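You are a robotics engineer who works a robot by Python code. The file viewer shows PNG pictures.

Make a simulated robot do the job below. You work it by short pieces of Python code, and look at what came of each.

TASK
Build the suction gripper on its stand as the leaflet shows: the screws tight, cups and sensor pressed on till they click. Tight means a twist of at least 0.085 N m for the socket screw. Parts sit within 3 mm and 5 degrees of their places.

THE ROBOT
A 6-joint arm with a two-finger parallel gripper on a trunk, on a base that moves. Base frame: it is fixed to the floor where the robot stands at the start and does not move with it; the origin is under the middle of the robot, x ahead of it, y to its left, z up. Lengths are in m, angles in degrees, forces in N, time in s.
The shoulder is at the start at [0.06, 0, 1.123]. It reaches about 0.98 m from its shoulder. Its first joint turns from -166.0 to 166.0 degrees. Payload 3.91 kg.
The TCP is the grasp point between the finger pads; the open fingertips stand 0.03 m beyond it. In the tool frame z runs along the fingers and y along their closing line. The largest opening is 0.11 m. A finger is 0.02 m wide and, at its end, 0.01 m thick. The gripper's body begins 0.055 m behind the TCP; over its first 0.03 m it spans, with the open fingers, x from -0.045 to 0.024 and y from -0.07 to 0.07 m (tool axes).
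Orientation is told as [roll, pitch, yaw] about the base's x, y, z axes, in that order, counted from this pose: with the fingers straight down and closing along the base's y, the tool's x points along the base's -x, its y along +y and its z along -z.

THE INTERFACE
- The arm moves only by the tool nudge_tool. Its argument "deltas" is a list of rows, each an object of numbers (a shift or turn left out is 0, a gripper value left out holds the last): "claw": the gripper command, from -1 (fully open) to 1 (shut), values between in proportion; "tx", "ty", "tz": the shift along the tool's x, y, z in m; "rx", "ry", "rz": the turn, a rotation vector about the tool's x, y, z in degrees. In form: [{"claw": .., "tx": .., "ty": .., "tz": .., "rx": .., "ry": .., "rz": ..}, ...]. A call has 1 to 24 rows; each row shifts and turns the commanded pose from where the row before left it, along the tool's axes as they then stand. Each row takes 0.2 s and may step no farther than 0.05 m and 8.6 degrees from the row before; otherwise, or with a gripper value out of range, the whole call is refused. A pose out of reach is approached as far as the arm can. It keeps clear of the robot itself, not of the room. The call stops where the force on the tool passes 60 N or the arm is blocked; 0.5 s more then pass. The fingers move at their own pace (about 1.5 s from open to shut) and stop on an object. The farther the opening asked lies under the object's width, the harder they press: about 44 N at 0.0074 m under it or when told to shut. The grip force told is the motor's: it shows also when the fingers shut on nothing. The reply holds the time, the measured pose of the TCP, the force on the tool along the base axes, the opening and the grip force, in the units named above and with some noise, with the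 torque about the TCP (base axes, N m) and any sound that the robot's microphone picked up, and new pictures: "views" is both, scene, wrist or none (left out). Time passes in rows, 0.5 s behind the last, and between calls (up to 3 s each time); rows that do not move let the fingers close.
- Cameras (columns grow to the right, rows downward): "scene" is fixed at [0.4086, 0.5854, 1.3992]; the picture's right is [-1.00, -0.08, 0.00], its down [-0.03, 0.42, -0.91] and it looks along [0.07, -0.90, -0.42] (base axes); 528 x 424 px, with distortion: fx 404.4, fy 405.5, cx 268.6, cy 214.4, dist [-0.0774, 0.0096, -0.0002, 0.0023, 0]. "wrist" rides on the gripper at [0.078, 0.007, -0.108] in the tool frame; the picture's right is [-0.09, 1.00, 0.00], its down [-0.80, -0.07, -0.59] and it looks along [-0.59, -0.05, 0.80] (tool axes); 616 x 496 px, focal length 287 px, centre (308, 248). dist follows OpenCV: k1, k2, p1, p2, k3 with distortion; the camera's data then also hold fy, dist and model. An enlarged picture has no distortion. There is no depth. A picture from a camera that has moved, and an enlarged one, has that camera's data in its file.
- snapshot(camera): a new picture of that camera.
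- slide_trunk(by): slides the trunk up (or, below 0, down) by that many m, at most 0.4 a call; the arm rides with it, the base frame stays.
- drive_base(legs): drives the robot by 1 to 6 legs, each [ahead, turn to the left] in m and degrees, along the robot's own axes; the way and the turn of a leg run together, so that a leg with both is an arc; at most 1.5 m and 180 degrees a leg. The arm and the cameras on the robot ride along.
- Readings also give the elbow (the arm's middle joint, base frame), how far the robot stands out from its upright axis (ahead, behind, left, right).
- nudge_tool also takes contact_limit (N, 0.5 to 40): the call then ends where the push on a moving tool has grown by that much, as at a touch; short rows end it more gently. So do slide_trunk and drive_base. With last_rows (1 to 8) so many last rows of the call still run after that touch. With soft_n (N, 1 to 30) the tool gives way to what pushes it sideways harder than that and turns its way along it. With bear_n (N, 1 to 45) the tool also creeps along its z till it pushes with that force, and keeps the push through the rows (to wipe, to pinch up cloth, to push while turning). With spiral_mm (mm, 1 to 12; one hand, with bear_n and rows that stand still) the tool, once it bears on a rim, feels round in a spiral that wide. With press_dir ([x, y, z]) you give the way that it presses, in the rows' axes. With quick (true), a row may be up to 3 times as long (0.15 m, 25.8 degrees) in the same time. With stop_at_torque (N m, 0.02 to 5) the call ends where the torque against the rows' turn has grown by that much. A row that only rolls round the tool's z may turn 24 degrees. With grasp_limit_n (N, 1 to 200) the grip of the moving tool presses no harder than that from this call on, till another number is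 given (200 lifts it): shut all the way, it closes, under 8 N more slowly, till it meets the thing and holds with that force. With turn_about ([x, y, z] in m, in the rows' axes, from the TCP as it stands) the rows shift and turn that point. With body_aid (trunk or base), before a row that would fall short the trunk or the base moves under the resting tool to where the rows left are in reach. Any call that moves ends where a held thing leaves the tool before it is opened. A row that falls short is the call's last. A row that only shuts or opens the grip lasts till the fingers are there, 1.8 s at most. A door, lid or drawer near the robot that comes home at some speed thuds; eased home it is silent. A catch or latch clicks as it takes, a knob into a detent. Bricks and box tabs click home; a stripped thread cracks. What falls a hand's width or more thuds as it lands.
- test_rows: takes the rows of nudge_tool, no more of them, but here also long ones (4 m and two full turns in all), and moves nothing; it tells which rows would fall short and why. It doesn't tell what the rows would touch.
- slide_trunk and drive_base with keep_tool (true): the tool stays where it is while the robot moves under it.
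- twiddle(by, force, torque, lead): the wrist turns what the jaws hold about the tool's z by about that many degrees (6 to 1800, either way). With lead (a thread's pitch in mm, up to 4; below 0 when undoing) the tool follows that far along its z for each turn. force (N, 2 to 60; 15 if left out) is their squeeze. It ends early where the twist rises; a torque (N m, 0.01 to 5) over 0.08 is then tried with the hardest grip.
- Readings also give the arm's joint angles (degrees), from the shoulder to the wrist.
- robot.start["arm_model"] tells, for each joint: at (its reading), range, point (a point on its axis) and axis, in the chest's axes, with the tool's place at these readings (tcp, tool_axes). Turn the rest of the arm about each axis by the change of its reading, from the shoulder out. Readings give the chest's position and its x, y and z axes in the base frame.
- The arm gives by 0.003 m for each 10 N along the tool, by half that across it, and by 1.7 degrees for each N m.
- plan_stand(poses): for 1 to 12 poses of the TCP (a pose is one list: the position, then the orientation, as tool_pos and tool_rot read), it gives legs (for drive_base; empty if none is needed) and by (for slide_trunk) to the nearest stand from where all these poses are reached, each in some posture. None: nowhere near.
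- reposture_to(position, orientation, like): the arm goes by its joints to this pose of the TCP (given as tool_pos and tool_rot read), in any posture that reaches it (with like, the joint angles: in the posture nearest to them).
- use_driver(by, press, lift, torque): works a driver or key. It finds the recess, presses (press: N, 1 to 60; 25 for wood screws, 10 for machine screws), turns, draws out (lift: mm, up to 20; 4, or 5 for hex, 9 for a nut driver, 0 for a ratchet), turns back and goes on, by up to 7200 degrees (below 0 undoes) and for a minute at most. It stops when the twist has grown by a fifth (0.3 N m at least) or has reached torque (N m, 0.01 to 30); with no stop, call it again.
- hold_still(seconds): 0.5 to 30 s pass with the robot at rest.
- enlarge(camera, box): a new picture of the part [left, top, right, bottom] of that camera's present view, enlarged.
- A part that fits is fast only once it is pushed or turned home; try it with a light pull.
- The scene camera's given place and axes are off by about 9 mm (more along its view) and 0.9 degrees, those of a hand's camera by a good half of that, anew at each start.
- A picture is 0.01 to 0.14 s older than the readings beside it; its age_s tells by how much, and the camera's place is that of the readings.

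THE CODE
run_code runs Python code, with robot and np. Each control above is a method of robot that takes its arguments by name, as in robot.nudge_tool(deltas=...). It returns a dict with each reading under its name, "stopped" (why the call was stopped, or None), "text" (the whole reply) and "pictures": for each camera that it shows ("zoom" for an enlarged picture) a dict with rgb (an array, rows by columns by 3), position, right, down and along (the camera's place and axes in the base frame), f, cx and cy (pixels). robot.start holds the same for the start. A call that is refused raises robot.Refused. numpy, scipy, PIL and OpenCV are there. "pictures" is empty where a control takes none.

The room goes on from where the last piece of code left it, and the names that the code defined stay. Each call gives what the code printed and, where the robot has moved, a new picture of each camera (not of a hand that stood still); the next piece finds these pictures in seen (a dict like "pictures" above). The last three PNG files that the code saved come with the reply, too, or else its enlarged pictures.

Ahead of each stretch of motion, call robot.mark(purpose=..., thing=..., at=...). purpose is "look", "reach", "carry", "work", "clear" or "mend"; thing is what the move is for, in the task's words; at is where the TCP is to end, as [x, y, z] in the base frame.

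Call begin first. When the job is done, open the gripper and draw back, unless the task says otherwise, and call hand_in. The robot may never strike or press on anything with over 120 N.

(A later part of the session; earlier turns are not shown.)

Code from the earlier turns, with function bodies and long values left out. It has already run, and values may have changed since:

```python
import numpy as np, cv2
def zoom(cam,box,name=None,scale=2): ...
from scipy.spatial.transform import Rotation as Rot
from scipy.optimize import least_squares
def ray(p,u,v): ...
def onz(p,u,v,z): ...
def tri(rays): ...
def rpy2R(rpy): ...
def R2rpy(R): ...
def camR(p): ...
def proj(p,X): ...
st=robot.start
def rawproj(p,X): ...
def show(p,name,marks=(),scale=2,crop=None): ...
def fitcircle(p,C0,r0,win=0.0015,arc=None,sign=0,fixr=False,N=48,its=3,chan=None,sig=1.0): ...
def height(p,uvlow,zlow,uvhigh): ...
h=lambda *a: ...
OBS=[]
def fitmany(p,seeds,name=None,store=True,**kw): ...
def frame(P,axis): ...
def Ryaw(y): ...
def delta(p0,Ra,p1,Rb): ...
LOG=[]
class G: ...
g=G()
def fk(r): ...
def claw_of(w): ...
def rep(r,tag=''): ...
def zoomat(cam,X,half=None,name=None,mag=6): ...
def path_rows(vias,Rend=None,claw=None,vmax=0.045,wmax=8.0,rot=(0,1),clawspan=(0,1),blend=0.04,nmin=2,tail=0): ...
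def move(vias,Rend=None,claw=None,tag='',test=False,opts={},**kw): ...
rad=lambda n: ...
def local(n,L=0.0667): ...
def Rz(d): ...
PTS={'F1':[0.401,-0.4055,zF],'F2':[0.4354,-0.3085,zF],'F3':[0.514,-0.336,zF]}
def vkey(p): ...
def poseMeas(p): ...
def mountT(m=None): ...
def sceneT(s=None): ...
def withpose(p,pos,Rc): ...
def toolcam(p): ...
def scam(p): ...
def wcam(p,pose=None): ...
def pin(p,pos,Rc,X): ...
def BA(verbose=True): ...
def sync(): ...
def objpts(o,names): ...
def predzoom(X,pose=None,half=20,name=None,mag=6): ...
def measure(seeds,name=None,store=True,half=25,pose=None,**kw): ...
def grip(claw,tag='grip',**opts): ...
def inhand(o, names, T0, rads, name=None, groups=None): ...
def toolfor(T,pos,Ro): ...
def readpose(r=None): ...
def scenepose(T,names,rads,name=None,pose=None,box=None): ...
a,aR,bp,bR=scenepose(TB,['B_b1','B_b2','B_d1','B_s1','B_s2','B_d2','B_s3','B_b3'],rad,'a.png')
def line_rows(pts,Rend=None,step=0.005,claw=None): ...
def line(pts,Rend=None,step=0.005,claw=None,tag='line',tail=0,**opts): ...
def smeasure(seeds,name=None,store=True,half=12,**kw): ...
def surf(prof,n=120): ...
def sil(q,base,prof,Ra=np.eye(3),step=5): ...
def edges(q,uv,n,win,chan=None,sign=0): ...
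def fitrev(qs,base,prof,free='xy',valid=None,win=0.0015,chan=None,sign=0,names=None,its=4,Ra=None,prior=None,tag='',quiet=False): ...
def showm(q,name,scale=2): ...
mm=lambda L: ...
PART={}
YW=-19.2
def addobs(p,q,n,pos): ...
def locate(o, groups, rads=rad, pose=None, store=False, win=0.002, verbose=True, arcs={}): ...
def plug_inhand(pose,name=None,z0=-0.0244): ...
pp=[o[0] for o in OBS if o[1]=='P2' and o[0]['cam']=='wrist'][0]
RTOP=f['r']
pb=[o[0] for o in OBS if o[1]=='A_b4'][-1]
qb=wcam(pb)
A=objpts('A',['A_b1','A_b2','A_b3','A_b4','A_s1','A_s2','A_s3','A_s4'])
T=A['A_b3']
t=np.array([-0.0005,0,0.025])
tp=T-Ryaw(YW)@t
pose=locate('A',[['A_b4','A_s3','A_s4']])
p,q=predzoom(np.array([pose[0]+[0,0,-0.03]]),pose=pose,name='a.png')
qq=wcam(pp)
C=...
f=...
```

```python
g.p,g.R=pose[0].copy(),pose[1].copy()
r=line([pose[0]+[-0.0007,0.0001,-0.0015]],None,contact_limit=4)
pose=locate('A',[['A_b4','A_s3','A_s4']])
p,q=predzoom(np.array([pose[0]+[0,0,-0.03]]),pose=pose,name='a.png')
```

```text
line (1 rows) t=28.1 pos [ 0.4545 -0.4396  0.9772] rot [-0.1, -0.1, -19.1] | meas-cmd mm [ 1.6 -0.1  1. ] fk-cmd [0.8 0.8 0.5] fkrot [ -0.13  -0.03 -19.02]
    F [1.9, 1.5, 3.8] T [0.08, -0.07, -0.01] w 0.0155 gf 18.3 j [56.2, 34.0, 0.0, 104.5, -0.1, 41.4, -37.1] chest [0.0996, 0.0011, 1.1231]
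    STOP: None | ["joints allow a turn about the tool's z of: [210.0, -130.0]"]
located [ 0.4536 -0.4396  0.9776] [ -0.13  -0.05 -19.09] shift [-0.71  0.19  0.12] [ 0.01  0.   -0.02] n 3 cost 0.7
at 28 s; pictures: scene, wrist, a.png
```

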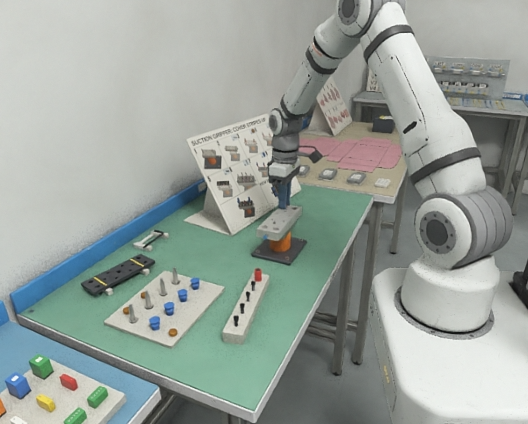

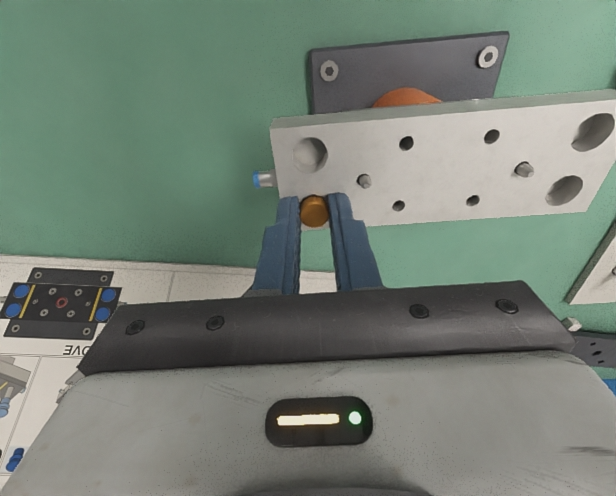

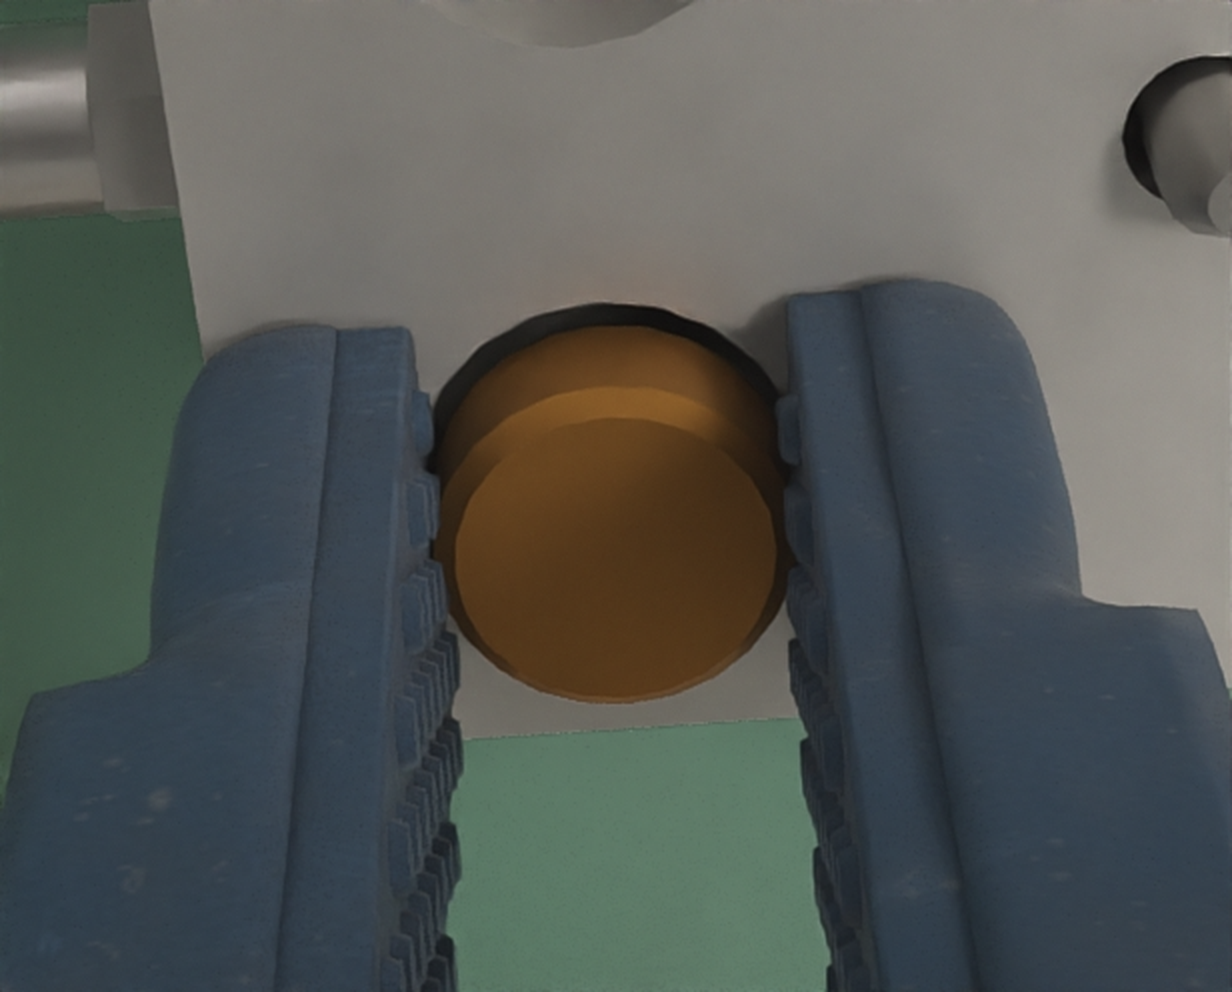

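```python
FT=0.0313
g.p=pose[0].copy()
robot.mark(purpose='clear',thing='first brown plug',at=[g.p[0],g.p[1],1.0])
r=grip(claw_of(0.024))
p,q=predzoom(np.array([pose[0]+[0,0,-0.03]]),pose=pose,name='a.png')
```

```text
grip t=29.3 pos [ 0.4546 -0.4395  0.9773] rot [-0.1, 0.0, -19.1] | meas-cmd mm [ 1.   0.1 -0.3] fk-cmd [-0.3  0.9 -1.1] fkrot [ -0.11   0.09 -19.04]
    F [0.3, 0.2, 0.4] T [0.0, 0.0, -0.02] w 0.0245 gf 0.0 j [56.2, 34.0, 0.0, 104.5, -0.2, 41.5, -37.0] chest [0.0996, 0.0009, 1.123]
    STOP: None | ['mean force: [-0.04, -0.28, 0.57]', "joints allow a turn about the tool's z of: [210.0, -130.0]"]
at 29 s; pictures: scene, wrist, a.png
```

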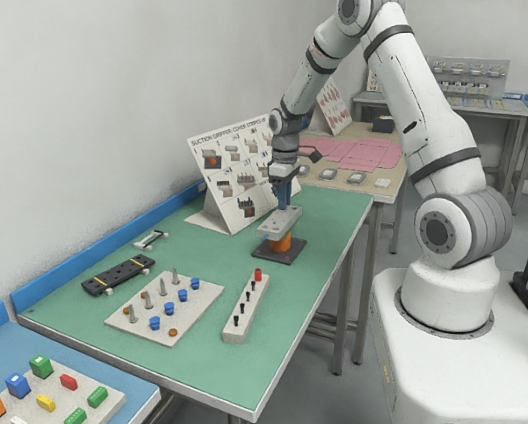

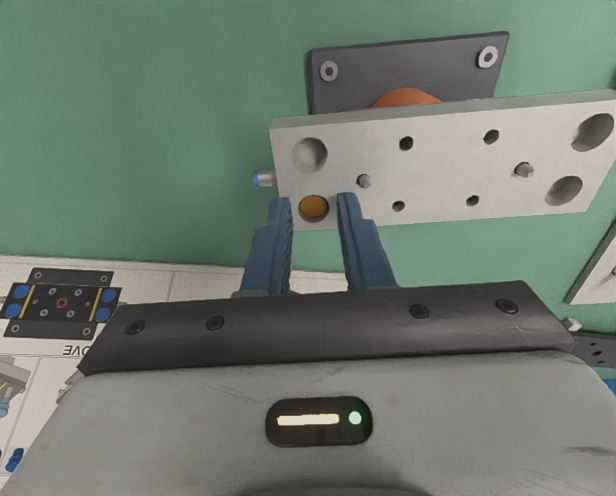

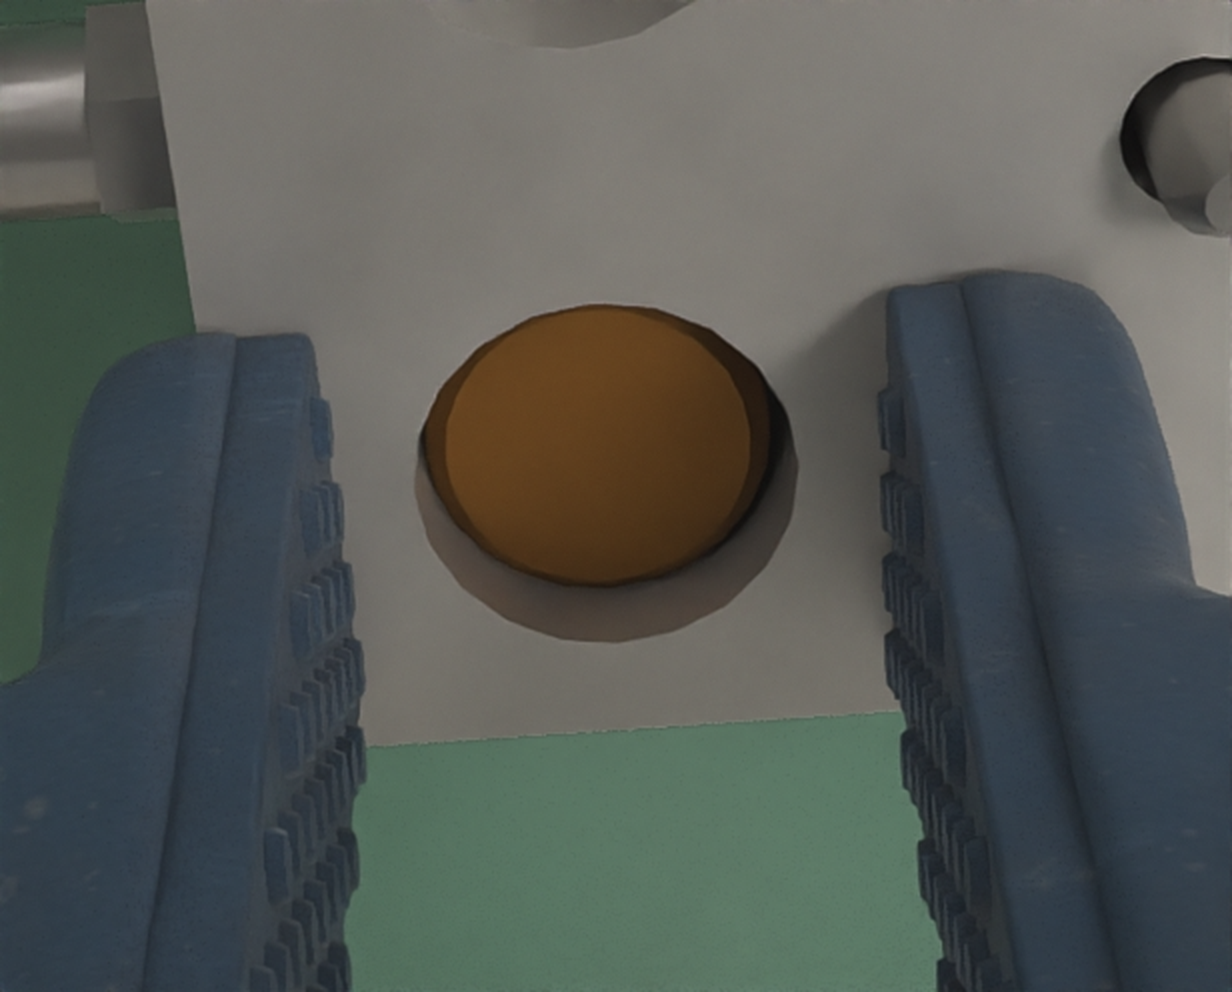

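```python
o,d=ray(q,299,222);Cc=o+d*(0.942-o[2])/d[2]
f=fitcircle(q,Cc,0.00726,win=0.0006,arc=(-100,100));print('plug top',f['C'],f['r'],'bore',T)
CH=dict(zip(['chest position','chest axes'],[[0.09965,0.0009,1.12305],st['chest axes']]))
def fk2(r):
    rr=dict(r)
    if abs(r['chest position'][2]-1.12305)<0.0005: rr['chest position']=CH['chest position']
    return fk(rr)
for pc,Rc,r_ in LOG:
    if r_['clock'] in g.views:
        v=g.views[r_['clock']];print(r_['clock'],'fk-view',np.round((fk2(r_)[0]-v[0])*1000,1),np.round(R2rpy(fk2(r_)[1])-R2rpy(v[1]),2),'read-view',np.round((np.array(r_['tool_pos'])-v[0])*1000,1))
FKB=np.array([0.0001,0.0010,-0.0008])
def readpose(r=None):
    r=r or g.last
    w=robot.snapshot(camera='wrist')['pictures']['wrist'];w['rd']=r
    m=poseMeas(w);pf,Rf=fk2(r)
    p=0.2*m[0][0]+0.2*m[1][0]+0.6*(pf-FKB);R=Rot.from_matrix([m[0][1],m[1][1],Rf,Rf]).mean().as_matrix()
    return p,R
PLUG=mm([(8.18,-7),(8.18,-1.0),(7.26,0)])
def plug_top(pose,C,name=None,arc=(50,270)):
    p,q=predzoom(np.array([C]),pose=pose)
    f=fitrev(q,C,PLUG,'xy',chan=[1,0,-1],sign=-1,win=0.003,valid=lambda X,n,j:abs(n[:,1])>0.3,quiet=True)
    C=f['pos'];f=fitcircle(q,C,0.00726,win=0.0005,N=90,arc=arc)
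    o,d=ray(q,*f['uv']);C2=o+d*np.linalg.norm(f['C']-o)*0.007265/f['r']
    print('plug top at given z',np.round(f['C'],5),'by size',np.round(C2,5),'res %.3f'%(f['res']*1000))
    if name: show(q,name,[(f['ring'],(255,0,0))])
    return f['C'],C2
def reach_plug(n,label):
    P=PART[n]
    robot.mark(purpose='reach',thing=label,at=[P[0],P[1],0.8914])
    r=move([[g.p[0],g.p[1],1.025],[P[0],P[1],0.985],[P[0],P[1],0.902]],Ryaw(YW),claw_of(0.028),clawspan=(0.2,1),blend=0.035)
    pose=readpose();print('pose',pose[0],R2rpy(pose[1]))
    return pose,plug_top(pose,P,'a.png')
g.p,g.R=pose[0].copy(),pose[1].copy()
pose,(C1,C2)=reach_plug('P1','second brown plug')
```

```text
plug top [ 0.4537 -0.4404  0.942 ] 0.007269300544110762 bore [ 0.453  -0.4397  0.9463]
1.4 fk-view [-1.   1.  -0.5] [ 0.02 -0.01  0.04] read-view [-1.1 -0.1 -0.2]
4.5 fk-view [ 0.5  0.7 -0.8] [0.04 0.02 0.08] read-view [-0.6 -0.2 -0.7]
6.2 fk-view [-0.1  1.3 -1.8] [ 0.1   0.02 -0.01] read-view [ 0.1 -0.  -0.4]
10.1 fk-view [ 0.6  1.3 -0.4] [-0.02 -0.06 -0.02] read-view [-0.2 -0.5  0.1]
16.1 fk-view [ 0.1  1.2 -0.9] [-0.03 -0.03  0.01] read-view [ 0.1 -0.5 -0. ]
19.9 fk-view [ 0.8  0.7 -0.1] [ 0.02 -0.07 -0.03] read-view [ 0.4  0.4 -0.6]
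25.8 fk-view [ 0.3  1.5 -1.3] [0.05 0.11 0.05] read-view [-0.9  0.6 -0.3]
 (16 rows) t=32.9 pos [ 0.653  -0.013   0.9017] rot [0.2, 0.0, -19.0] | meas-cmd mm [ 1.3  0.3 -0.3] fk-cmd [ 0.8  1.  -1.1] fkrot [  0.16  -0.04 -19.06]
    F [0.1, -0.3, -0.3] T [-0.01, 0.0, 0.02] w 0.0284 gf 0.1 j [1.6, 38.8, 0.0, 112.2, 0.3, 28.9, 17.2] chest [0.0997, 0.001, 1.1231]
    STOP: None | ["joints allow a turn about the tool's z of: [150.0, -190.0]"]
pose [ 0.6527 -0.0133  0.9017] [  0.1753  -0.0372 -19.0707]
plug top at given z [ 0.6521 -0.0134  0.8649] by size [ 0.652  -0.0134  0.8652] res 0.021
at 33 s; pictures: scene, wrist, a.png
```

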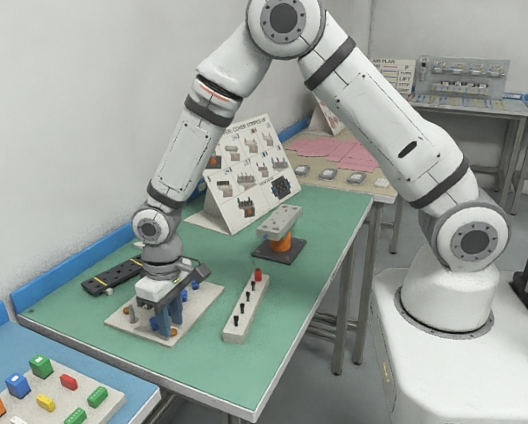

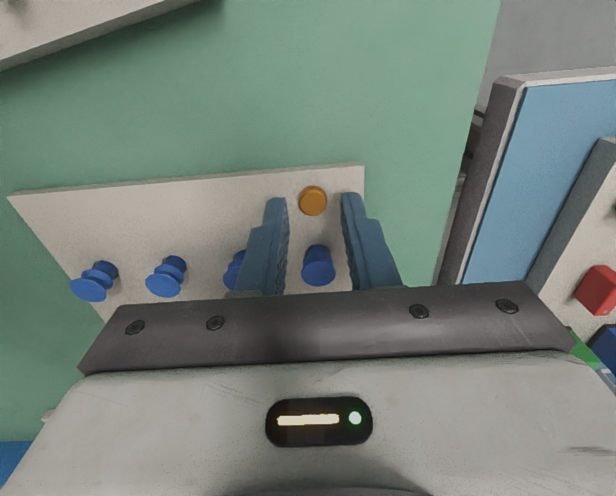

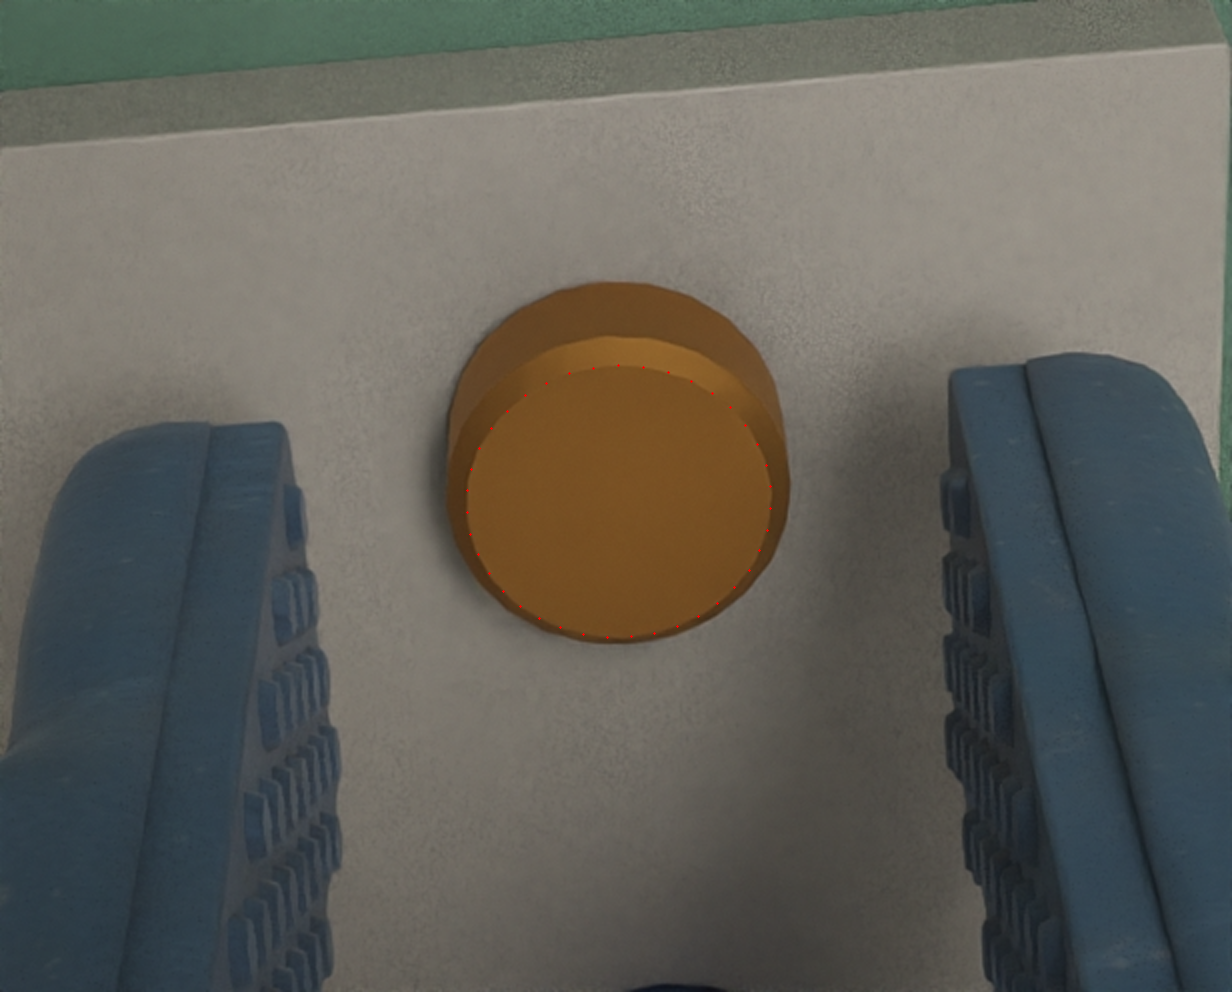

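```python
def take_plug(pose,C,bore,label):
    g.p,g.R=pose[0].copy(),pose[1].copy()
    r=line([[C[0],C[1],C[2]+0.0265]],Ryaw(YW),contact_limit=4)
    r=grip(1.0,grasp_limit_n=20)
    assert 0.014<r['gripper_width']<0.017
    g.p=readpose()[0]
    T=A[bore]
    robot.mark(purpose='carry',thing=label+' into its bore',at=[T[0],T[1],0.978])
    r=move([[g.p[0],g.p[1],0.99],[T[0],T[1],1.03],[T[0],T[1],0.9865]],Ryaw(YW),blend=0.035)
GR={'A_b1':[['A_b2','A_s1','A_s2'],['A_s3','A_s4']],'A_b2':[['A_s1','A_s2'],['A_s3','A_s4','A_b4']],'A_b4':[['A_s1','A_s2'],['A_s3','A_s4']]}
def check_plug(bore):
    pose=locate('A',GR[bore],store=True)
    C=pose[0]+pose[1]@[0,0,0.0265]
    p,q=predzoom(np.array([C]),pose=pose)
    f=fitcircle(q,C,0.00726,win=0.0012,N=90,arc=(50,270))
    f=fitcircle(q,f['C'],0.00726,win=0.0005,N=90,arc=(50,270))
    o,d=ray(q,*f['uv']);C2=o+d*np.linalg.norm(f['C']-o)*0.007265/f['r']
    show(q,'a.png',[(f['ring'],(255,0,0))])
    t1=pose[1].T@(f['C']-pose[0]);t2=pose[1].T@(C2-pose[0])
    print('in tool',t1*1000,t2*1000,'res',f['res'],'off bore mm',(C2-A[bore])*1000)
    return pose,(t1+2*t2)/3
take_plug(pose,(C1+C2)/2,'A_b1','second brown plug')
pose,t=check_plug('A_b1')
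```

```text
line (3 rows) t=33.9 pos [ 0.6525 -0.0128  0.8917] rot [0.2, 0.0, -19.5] | meas-cmd mm [0.5 0.6 0.2] fk-cmd [ 0.7  1.  -0.9] fkrot [  0.15  -0.03 -19.56]
    F [-0.5, -0.3, 0.1] T [-0.01, 0.02, -0.01] w 0.0284 gf 0.1 j [1.6, 40.0, 0.0, 112.1, 0.3, 27.8, 17.7] chest [0.0999, 0.0009, 1.123]
    STOP: None | ["joints allow a turn about the tool's z of: [150.0, -190.0]"]
grip t=35.2 pos [ 0.6521 -0.0127  0.8918] rot [0.1, 0.0, -19.5] | meas-cmd mm [0.1 0.7 0.3] fk-cmd [ 0.5  1.1 -0.6] fkrot [  0.16  -0.04 -19.56]
    F [0.3, -0.5, -0.3] T [-0.01, 0.01, 0.01] w 0.0154 gf 21.1 j [1.6, 40.0, 0.0, 112.1, 0.3, 27.8, 17.7] chest [0.0996, 0.001, 1.1231]
    STOP: None | ['mean force: [0.27, 0.15, 0.18]', "joints allow a turn about the tool's z of: [150.0, -190.0]"]
 (14 rows) t=38.5 pos [ 0.4926 -0.3121  0.9862] rot [0.1, 0.0, -19.5] | meas-cmd mm [-4.5  1.  -0.3] fk-cmd [-4.6  0.9 -0.1] fkrot [  0.11  -0.04 -19.56]
    F [-0.6, -0.3, -0.5] T [0.05, -0.06, 0.0] w 0.0153 gf 21.4 j [43.3, 25.7, 0.0, 118.0, 0.2, 36.3, -23.9] chest [0.0995, 0.001, 1.1231]
    STOP: None | ["joints allow a turn about the tool's z of: [190.0, -150.0]"]
located [ 0.4922 -0.3125  0.9871] [  0.16   0.02 -19.6 ] shift [-0.55  0.43  0.07] [ 0.02  0.02 -0.04] n 5 cost 1.0
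in tool [ 0.1152 -0.1656 26.4996] [ 0.1931 -0.163  26.3652] res 1.878339784631977e-05 off bore mm [-5.1088  0.603  14.3897]
at 38 s; pictures: scene, wrist, a.png
```

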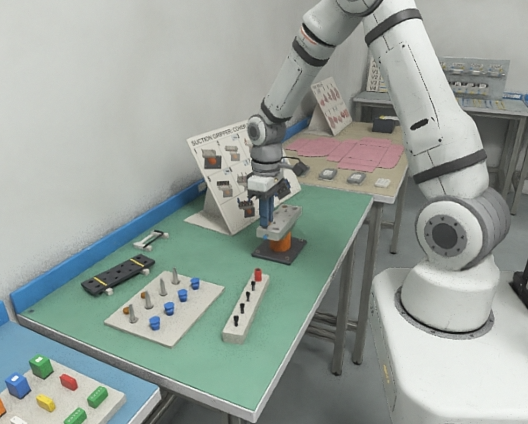

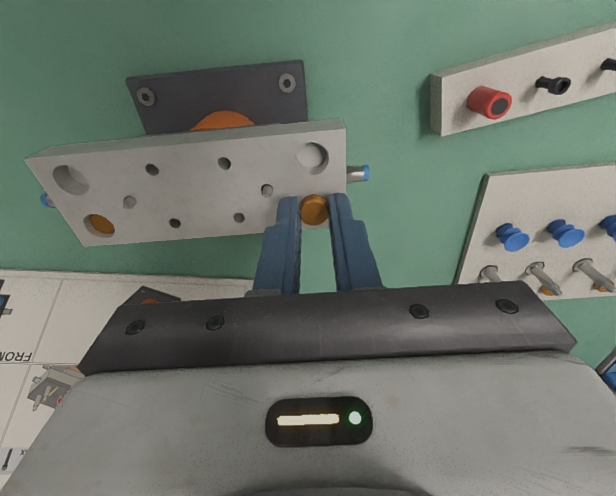

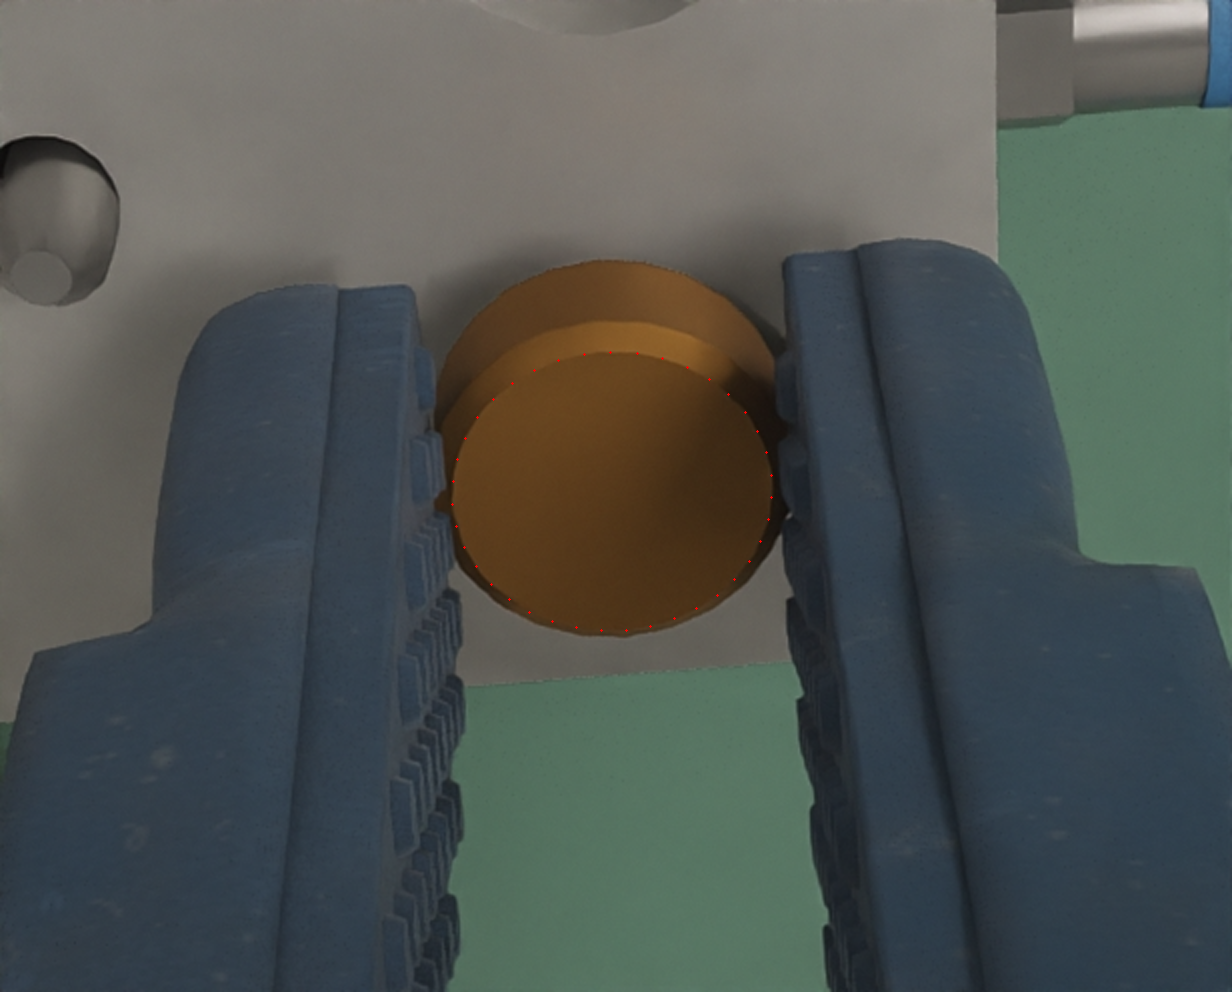

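```python
pre={4.5:([0.1003,-0.4348,1.2068],[0,0,0]),6.2:([0.2964,-0.6966,0.977],[0.0894,0.1616,-17.0351]),10.1:([0.3061,-0.7075,0.8843],[0,0,-17.04]),
13.2:([0.45,-0.4743,1.0202],[-0.0865,-0.0951,-2.8502]),15.1:(a,R2rpy(aR)),19.9:([0.4612,-0.371,0.959],[-0.1594,0.0977,70.7134]),
21.2:([0.6363,-0.0623,0.9064],[0.3029,0.1558,-19.1887]),25.8:([PART['P2'][0],PART['P2'][1],0.8895],[0,0,-19.2]),27.7:([0.4524,-0.4391,0.9953],[-0.1533,-0.0153,-19.0986]),
28.1:([0.4536,-0.4396,0.9777],[-0.15,0.05,-19.12]),32.9:([0.4536,-0.4396,0.9776],[-0.13,-0.05,-19.09]),33.9:([0.6527,-0.0133,0.9017],[0.1753,-0.0372,-19.0707]),38.5:([0.6524,-0.0131,0.8917],[0,0,-19.2])}
def fkq(q): return fk({'joint angles':q,**CH})
def ik(p,R,q0):
    idx=[0,1,3,4,5,6]
    def res(x):
        q=np.array(q0,float);q[idx]=x;pp,RR=fkq(q)
        return np.r_[(pp-FKB-p)*1000,Rot.from_matrix(RR@R.T).as_rotvec(degrees=True)*5]
    s=least_squares(res,np.array(q0,float)[idx]);q=np.array(q0,float);q[idx]=s.x;return q
Cp=np.array([0.1003,-0.435,1.2072]);CR=rpy2R([-0.03,0.08,-0.04]);qprev=np.array(st['joint angles'])
for pc,Rc,r_ in LOG[1:]:
    k=r_['clock']
    if k in pre:
        p0_,Ra=np.array(pre[k][0]),rpy2R(pre[k][1])
        Cp=Cp+CR@(Ra.T@(pc-p0_));CR=CR@Ra.T@Rc
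        if k==27.7: Cp[2]+=0.001
    tr=g.views[k][0] if k in g.views else fk2(r_)[0]-FKB
    qc=ik(Cp,CR,r_['joint angles'])
    print(k,'cmd',Cp,np.round(R2rpy(CR),2),'err',np.round((tr-Cp)*1000,1),np.round(R2rpy(fk2(r_)[1])-R2rpy(CR),2),'qerr',np.round(np.array(r_['joint angles'])-qc,2)[[0,1,3,4,5,6]],'dq',np.round(qc-qprev,1)[[0,1,3,4,5,6]]);qprev=qc
```

```text
4.5 cmd [ 0.2985 -0.6975  0.9753] [ -0.05   0.07 -17.14] err [-1.6  0.7  1.5] [0.19 0.11 0.18] qerr [ 0.09 -0.07 -0.11 -0.01  0.39 -0.27] dq [-19.2  51.8 -48.9  -0.1  -2.9  36.4]
6.2 cmd [ 0.307  -0.7073  0.8843] [ -0.14  -0.09 -17.  ] err [-1.1 -0.4  0.3] [ 0.36  0.32 -0.05] qerr [ 0.07  0.36 -0.65 -0.12  0.76  0.04] dq [-0.5  9.1 -3.8  0.1 -5.5  0.3]
7.3 cmd [ 0.307  -0.7073  0.8843] [ -0.14  -0.09 -17.  ] err [-1.2 -0.5 -0.4] [-0.08  0.08 -0.05] qerr [ 0.07  0.06 -0.05 -0.12 -0.04  0.04] dq [ 0.  0.  0. -0.  0. -0.]
10.1 cmd [ 0.4506 -0.4744  1.0195] [-0.16 -0.06 -2.96] err [-0.8  0.   0.8] [ 0.05 -0.1   0.1 ] qerr [ 0.05 -0.17  0.05  0.16  0.09 -0.25] dq [-19.8 -34.   44.4  -0.1 -10.4   5.8]
13.2 cmd [ 0.4623 -0.3703  0.9941] [-0.14  0.12 70.35] err [0.2 1.4 0.1] [-0.01 -0.02 -0.04] qerr [-0.12 -0.13  0.18  0.04 -0.06  0.13] dq [ -7.7  -6.2  16.5   0.  -10.3 -65.6]
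15.1 cmd [ 0.4612 -0.3706  0.9568] [-0.15 -0.02 70.69] err [-0.3  0.4  2.4] [-0.06  0.05 -0.05] qerr [-0.   -0.36  0.11  0.02  0.17  0.03] dq [ 0.2  4.   0.9  0.2 -4.8 -0.7]
16.1 cmd [ 0.4612 -0.3706  0.9568] [-0.15 -0.02 70.69] err [-0.1 -0.4  2.2] [-0.04  0.09  0.04] qerr [-0.   -0.26  0.01 -0.08  0.17  0.03] dq [ 0.  0.  0.  0. -0. -0.]
19.9 cmd [ 0.6363 -0.0629  0.9065] [  0.12   0.01 -19.23] err [-0.3  0.6 -0.1] [0.2  0.08 0.02] qerr [ 0.05 -0.04 -0.11  0.44  0.17 -0.45] dq [-43.3   6.2  -0.4   0.1  -5.7 133.2]
21.2 cmd [ 0.6356 -0.0613  0.8896] [ -0.18  -0.15 -19.24] err [-0.3  0.4  0.9] [0.   0.13 0.2 ] qerr [-0.04 -0.12 -0.    0.07  0.23 -0.23] dq [-0.3  2.   0.1 -0.7 -2.2  1. ]
22.4 cmd [ 0.6356 -0.0613  0.8896] [ -0.18  -0.15 -19.24] err [-0.2  0.4  0.4] [-0.02  0.22  0.1 ] qerr [-0.04 -0.02 -0.1   0.07  0.33 -0.13] dq [ 0. -0. -0.  0. -0. -0.]
25.8 cmd [ 0.4528 -0.4398  0.9953] [ -0.18  -0.15 -19.24] err [-0.4  0.7 -0. ] [0.08 0.25 0.19] qerr [-0.08 -0.01  0.08 -0.12  0.16 -0.02] dq [ 49.   -7.  -10.4   0.4  17.3 -49.4]
27.7 cmd [ 0.453  -0.4403  0.9773] [ -0.03  -0.14 -19.34] err [0.3 0.6 0.1] [-0.08  0.22  0.19] qerr [-0.14 -0.   -0.02 -0.29  0.15  0.16] dq [ 0.1  1.8  0.3  0.2 -2.  -0.1]
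28.1 cmd [ 0.4523 -0.4401  0.9758] [ -0.03  -0.13 -19.34] err [1.4 0.3 1.7] [-0.1   0.1   0.32] qerr [-0.19 -0.1  -0.16 -0.19  0.28  0.01] dq [ 0.1  0.1  0.1 -0.  -0.2 -0. ]
29.3 cmd [ 0.4523 -0.4401  0.9758] [ -0.03  -0.13 -19.34] err [1.  0.5 1.6] [-0.08  0.22  0.29] qerr [-0.19 -0.1  -0.16 -0.29  0.38  0.11] dq [ 0. -0.  0.  0.  0. -0.]
32.9 cmd [ 0.6524 -0.0146  0.901 ] [  0.1   -0.08 -19.45] err [0.  1.2 0.6] [0.06 0.05 0.39] qerr [-0.11 -0.08 -0.01  0.16  0.1  -0.42] dq [-54.7   4.8   7.6   0.1 -12.3  54.7]
33.9 cmd [ 0.6517 -0.0147  0.8909] [ -0.08  -0.05 -19.58] err [0.7 1.3 0.7] [0.23 0.02 0.02] qerr [-0.06 -0.07 -0.09  0.49  0.08 -0.39] dq [-0.1  1.2 -0.  -0.3 -1.1  0.5]
35.2 cmd [ 0.6517 -0.0147  0.8909] [ -0.08  -0.05 -19.58] err [0.8 1.3 0.8] [0.24 0.01 0.02] qerr [-0.06 -0.07 -0.09  0.49  0.08 -0.39] dq [0. 0. 0. 0. 0. 0.]
38.5 cmd [ 0.4944 -0.3136  0.9861] [ -0.08  -0.05 -19.58] err [-1.9  0.3  1.1] [0.18 0.   0.02] qerr [ 0.21 -0.25  0.2   0.29  0.13 -0.46] dq [ 41.4 -14.1   5.6   0.1   8.5 -41.5]
at 38 s; pictures: none, as the robot has not moved
```

```python
g.p=Cp+np.array([-0.0003,0.0006,0.0005]);g.R=rpy2R(R2rpy(CR)+[0.05,0.08,0.1])
def onpath(pts,x):
    best=None
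    for a_,b_ in zip(pts[:-1],pts[1:]):
        d=b_-a_;s=np.clip((x-a_)@d/(d@d+1e-12),0,1);c=a_+s*d
        if best is None or np.linalg.norm(c-x)<best[0]: best=(np.linalg.norm(c-x),c)
    return best[1]
def line(pts,Rend=None,step=0.005,claw=None,tag='line',tail=0,**opts):
    start=g.p.copy()
    rows,p,R=line_rows(pts,Rend,step,claw);rows+=[{} for _ in range(tail)]
    r=robot.nudge_tool(deltas=rows,**opts)
    g.p,g.R=p,R
    if claw is not None: g.claw=claw
    rep(r,tag+' (%d rows)'%len(rows))
    if r['stopped']: g.p=onpath([start]+[np.array(x,float) for x in pts],readpose(r)[0])
    return r
def rep(r,tag=''):
    g.last=r;LOG.append((g.p.copy(),g.R.copy(),r))
    pf,Rf=fk2(r)
    print(tag,'t=%.1f'%r['clock'],'pos',np.round(pf-FKB,4),'rot',np.round(R2rpy(Rf),2),'| fk-cmd',np.round((pf-FKB-g.p)*1000,1),'read-cmd',np.round((np.array(r['tool_pos'])-g.p)*1000,1),'rot-cmd',np.round(R2rpy(Rf)-R2rpy(g.R),2))
    print('    F',r['contact_force'],'T',r['wrist_torque'],'w',r['gripper_width'],'gf',r['grip_force'],'j7',r['joint angles'][6],'chest z',r['chest position'][2])
    known=('clock','tool_pos','tool_rot','contact_force','wrist_torque','gripper_width','grip_force','joint angles','elbow','trunk travel','robot x','stands out','chest','joints allow')
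    ex=[l for l in r['text'].split('\n') if not l.startswith(known)]
    if ex: print('    ',ex)
def aim(target,pose,gain=0.7): return np.array(target)-gain*(pose[0]-g.p)
def plug_down(pose,t,bore,z,gain):
    T=A[bore];tp=T-pose[1]@t
    return line([aim([tp[0],tp[1],z],pose,gain)],Ryaw(YW),contact_limit=4)
r=plug_down(pose,t,'A_b1',0.9832,0.6)
pose,t=check_plug('A_b1')
```

```text
line (2 rows) t=39.3 pos [ 0.4979 -0.3128  0.9825] rot [  0.15   0.06 -19.06] | fk-cmd [-0.6  0.6 -0.4] read-cmd [0.  2.1 0.2] rot-cmd [0.15 0.06 0.14]
    F [0.5, -0.4, -0.4] T [-0.03, -0.01, 0.04] w 0.0153 gf 21.0 j7 -23.9 chest z 1.1231
located [ 0.4979 -0.3124  0.9826] [  0.15   0.06 -19.08] shift [-0.06  0.11  0.09] [ 0.02  0.   -0.03] n 5 cost 0.3
in tool [ 0.1112 -0.1696 26.4997] [ 0.2664 -0.1643 26.2317] res 1.5674952922008472e-05 off bore mm [ 0.4667  0.738  10.064 ]
at 39 s; pictures: scene, wrist, a.png
```

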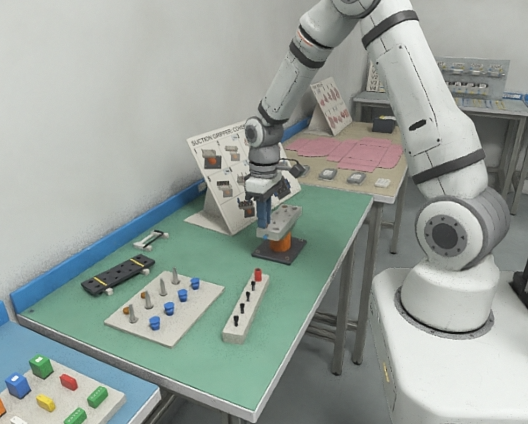

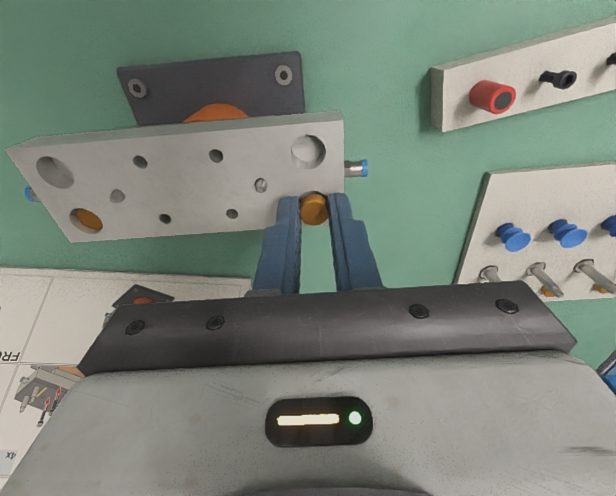

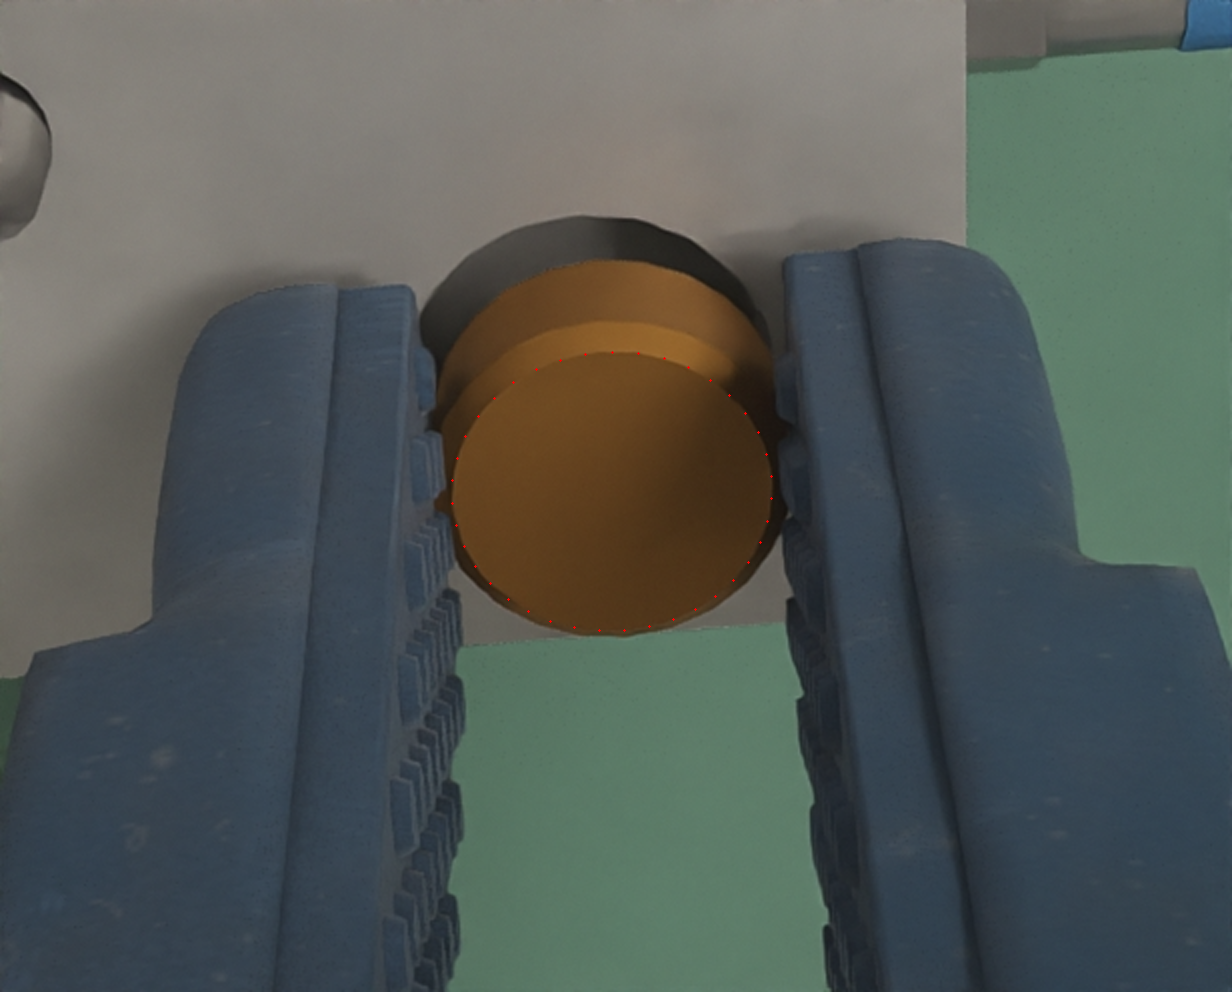

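```python
r=plug_down(pose,t,'A_b1',0.9777,0.9)
pose,t=check_plug('A_b1')
```

```text
line (2 rows) t=40.0 pos [ 0.497  -0.3131  0.9785] rot [  0.14   0.06 -19.06] | fk-cmd [-0.9  1.   0.5] read-cmd [-1.4  1.1 -0.7] rot-cmd [0.14 0.06 0.14]
    F [0.9, 0.2, 0.8] T [-0.01, 0.0, -0.02] w 0.0153 gf 21.3 j7 -24.0 chest z 1.123
located [ 0.4968 -0.313   0.9784] [  0.12   0.06 -19.15] shift [-0.27  0.04  0.  ] [ 0.02  0.   -0.06] n 5 cost 0.6
in tool [ 0.1033 -0.1676 26.4998] [ 0.2453 -0.1628 26.2545] res 1.3593167925980525e-05 off bore mm [-0.6594  0.1712  5.803 ]
at 40 s; pictures: scene, wrist, a.png
```

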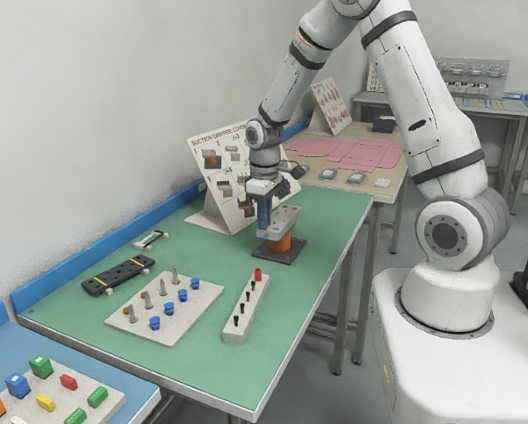

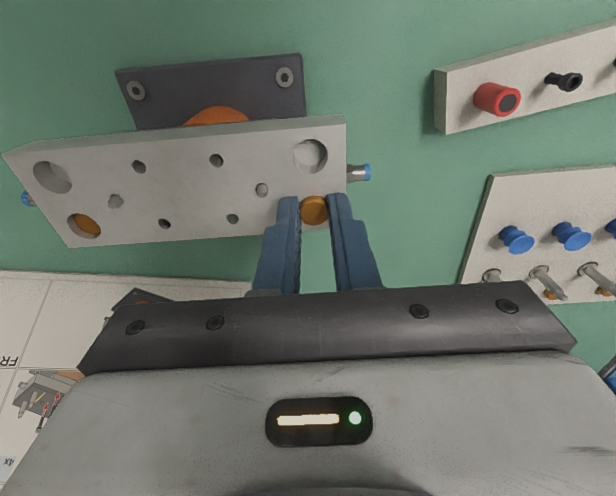

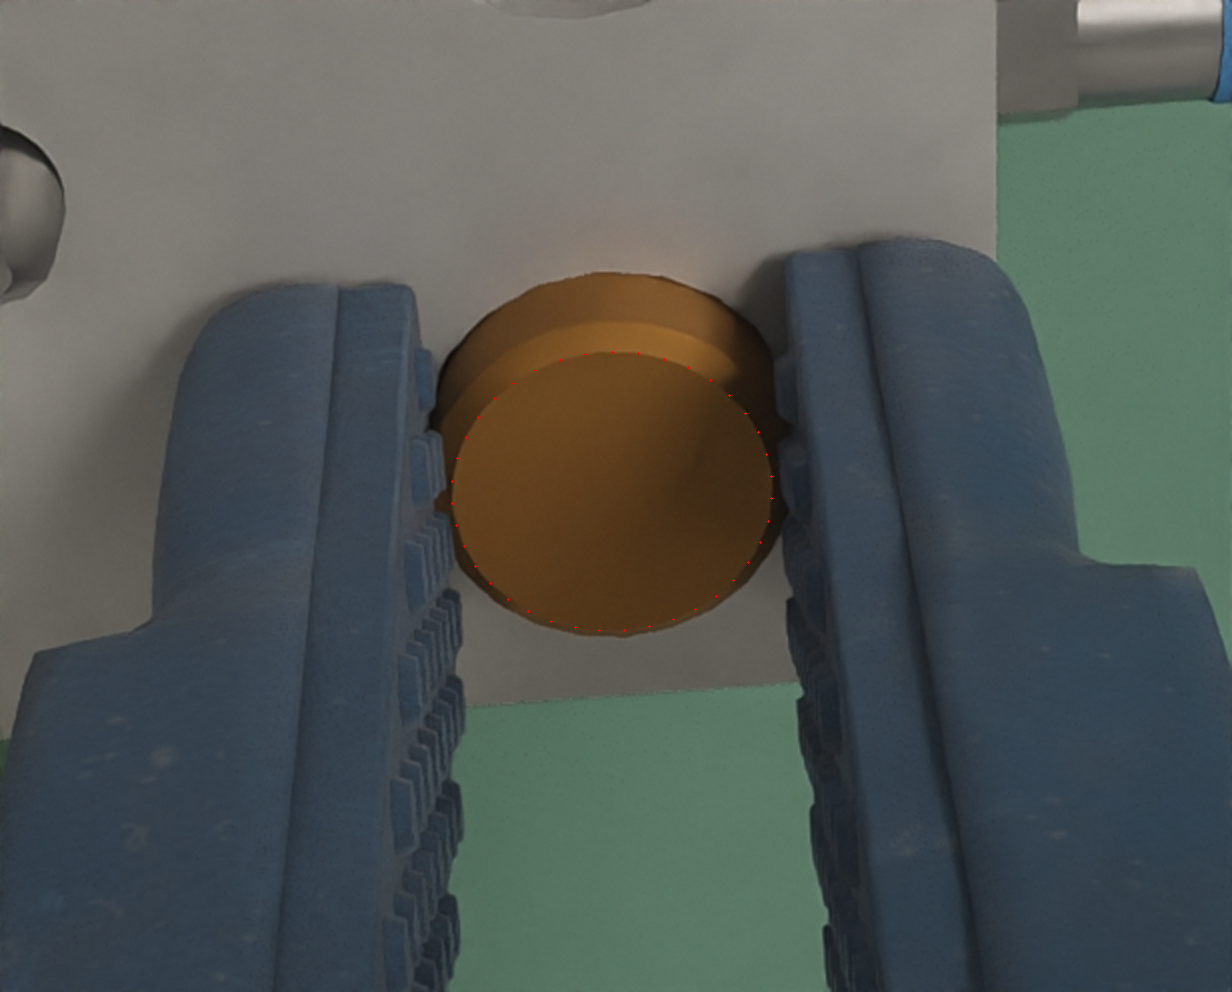

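```python
def release_plug(bore,label):
    robot.mark(purpose='clear',thing=label,at=[g.p[0],g.p[1],1.0])
    r=grip(claw_of(0.024))
    pose=locate('A',GR[bore],verbose=False)
    T=A[bore];p,q=predzoom(np.array([T]),pose=pose)
    f=fitcircle(q,T-[0,0,0.0043],0.00726,win=0.0009,arc=(-100,100));print('dropped plug off mm',(f['C']-T)*1000,'r',f['r'],f['res'])
    show(q,'b.png',[(f['ring'],(255,0,0))])
    return pose,f
pose,f=release_plug('A_b1','second brown plug')
wr,qr=predzoom(np.array([[0.502,-0.19,0.895],[0.51,-0.15,0.885]]),pose=pose,name='c.png',half=15)
if abs(f['r']-0.00726)<0.00015 and f['res']<0.00008:
    pose,(C1,C2)=reach_plug('P4','third brown plug')
```

```text
grip t=40.8 pos [ 0.497  -0.3131  0.9785] rot [  0.14   0.06 -19.06] | fk-cmd [-0.9  1.   0.5] read-cmd [-1.2  1.1 -0.9] rot-cmd [0.14 0.06 0.14]
    F [0.4, 0.1, 0.0] T [0.02, -0.01, -0.01] w 0.0243 gf 0.0 j7 -24.0 chest z 1.123
     ['mean force: [-0.14, -0.11, -0.17]']
dropped plug off mm [-1.1093 -0.3531 -4.3   ] r 0.007984034718372284 0.00010246158533424275
at 41 s; pictures: scene, wrist, b.png, c.png
```

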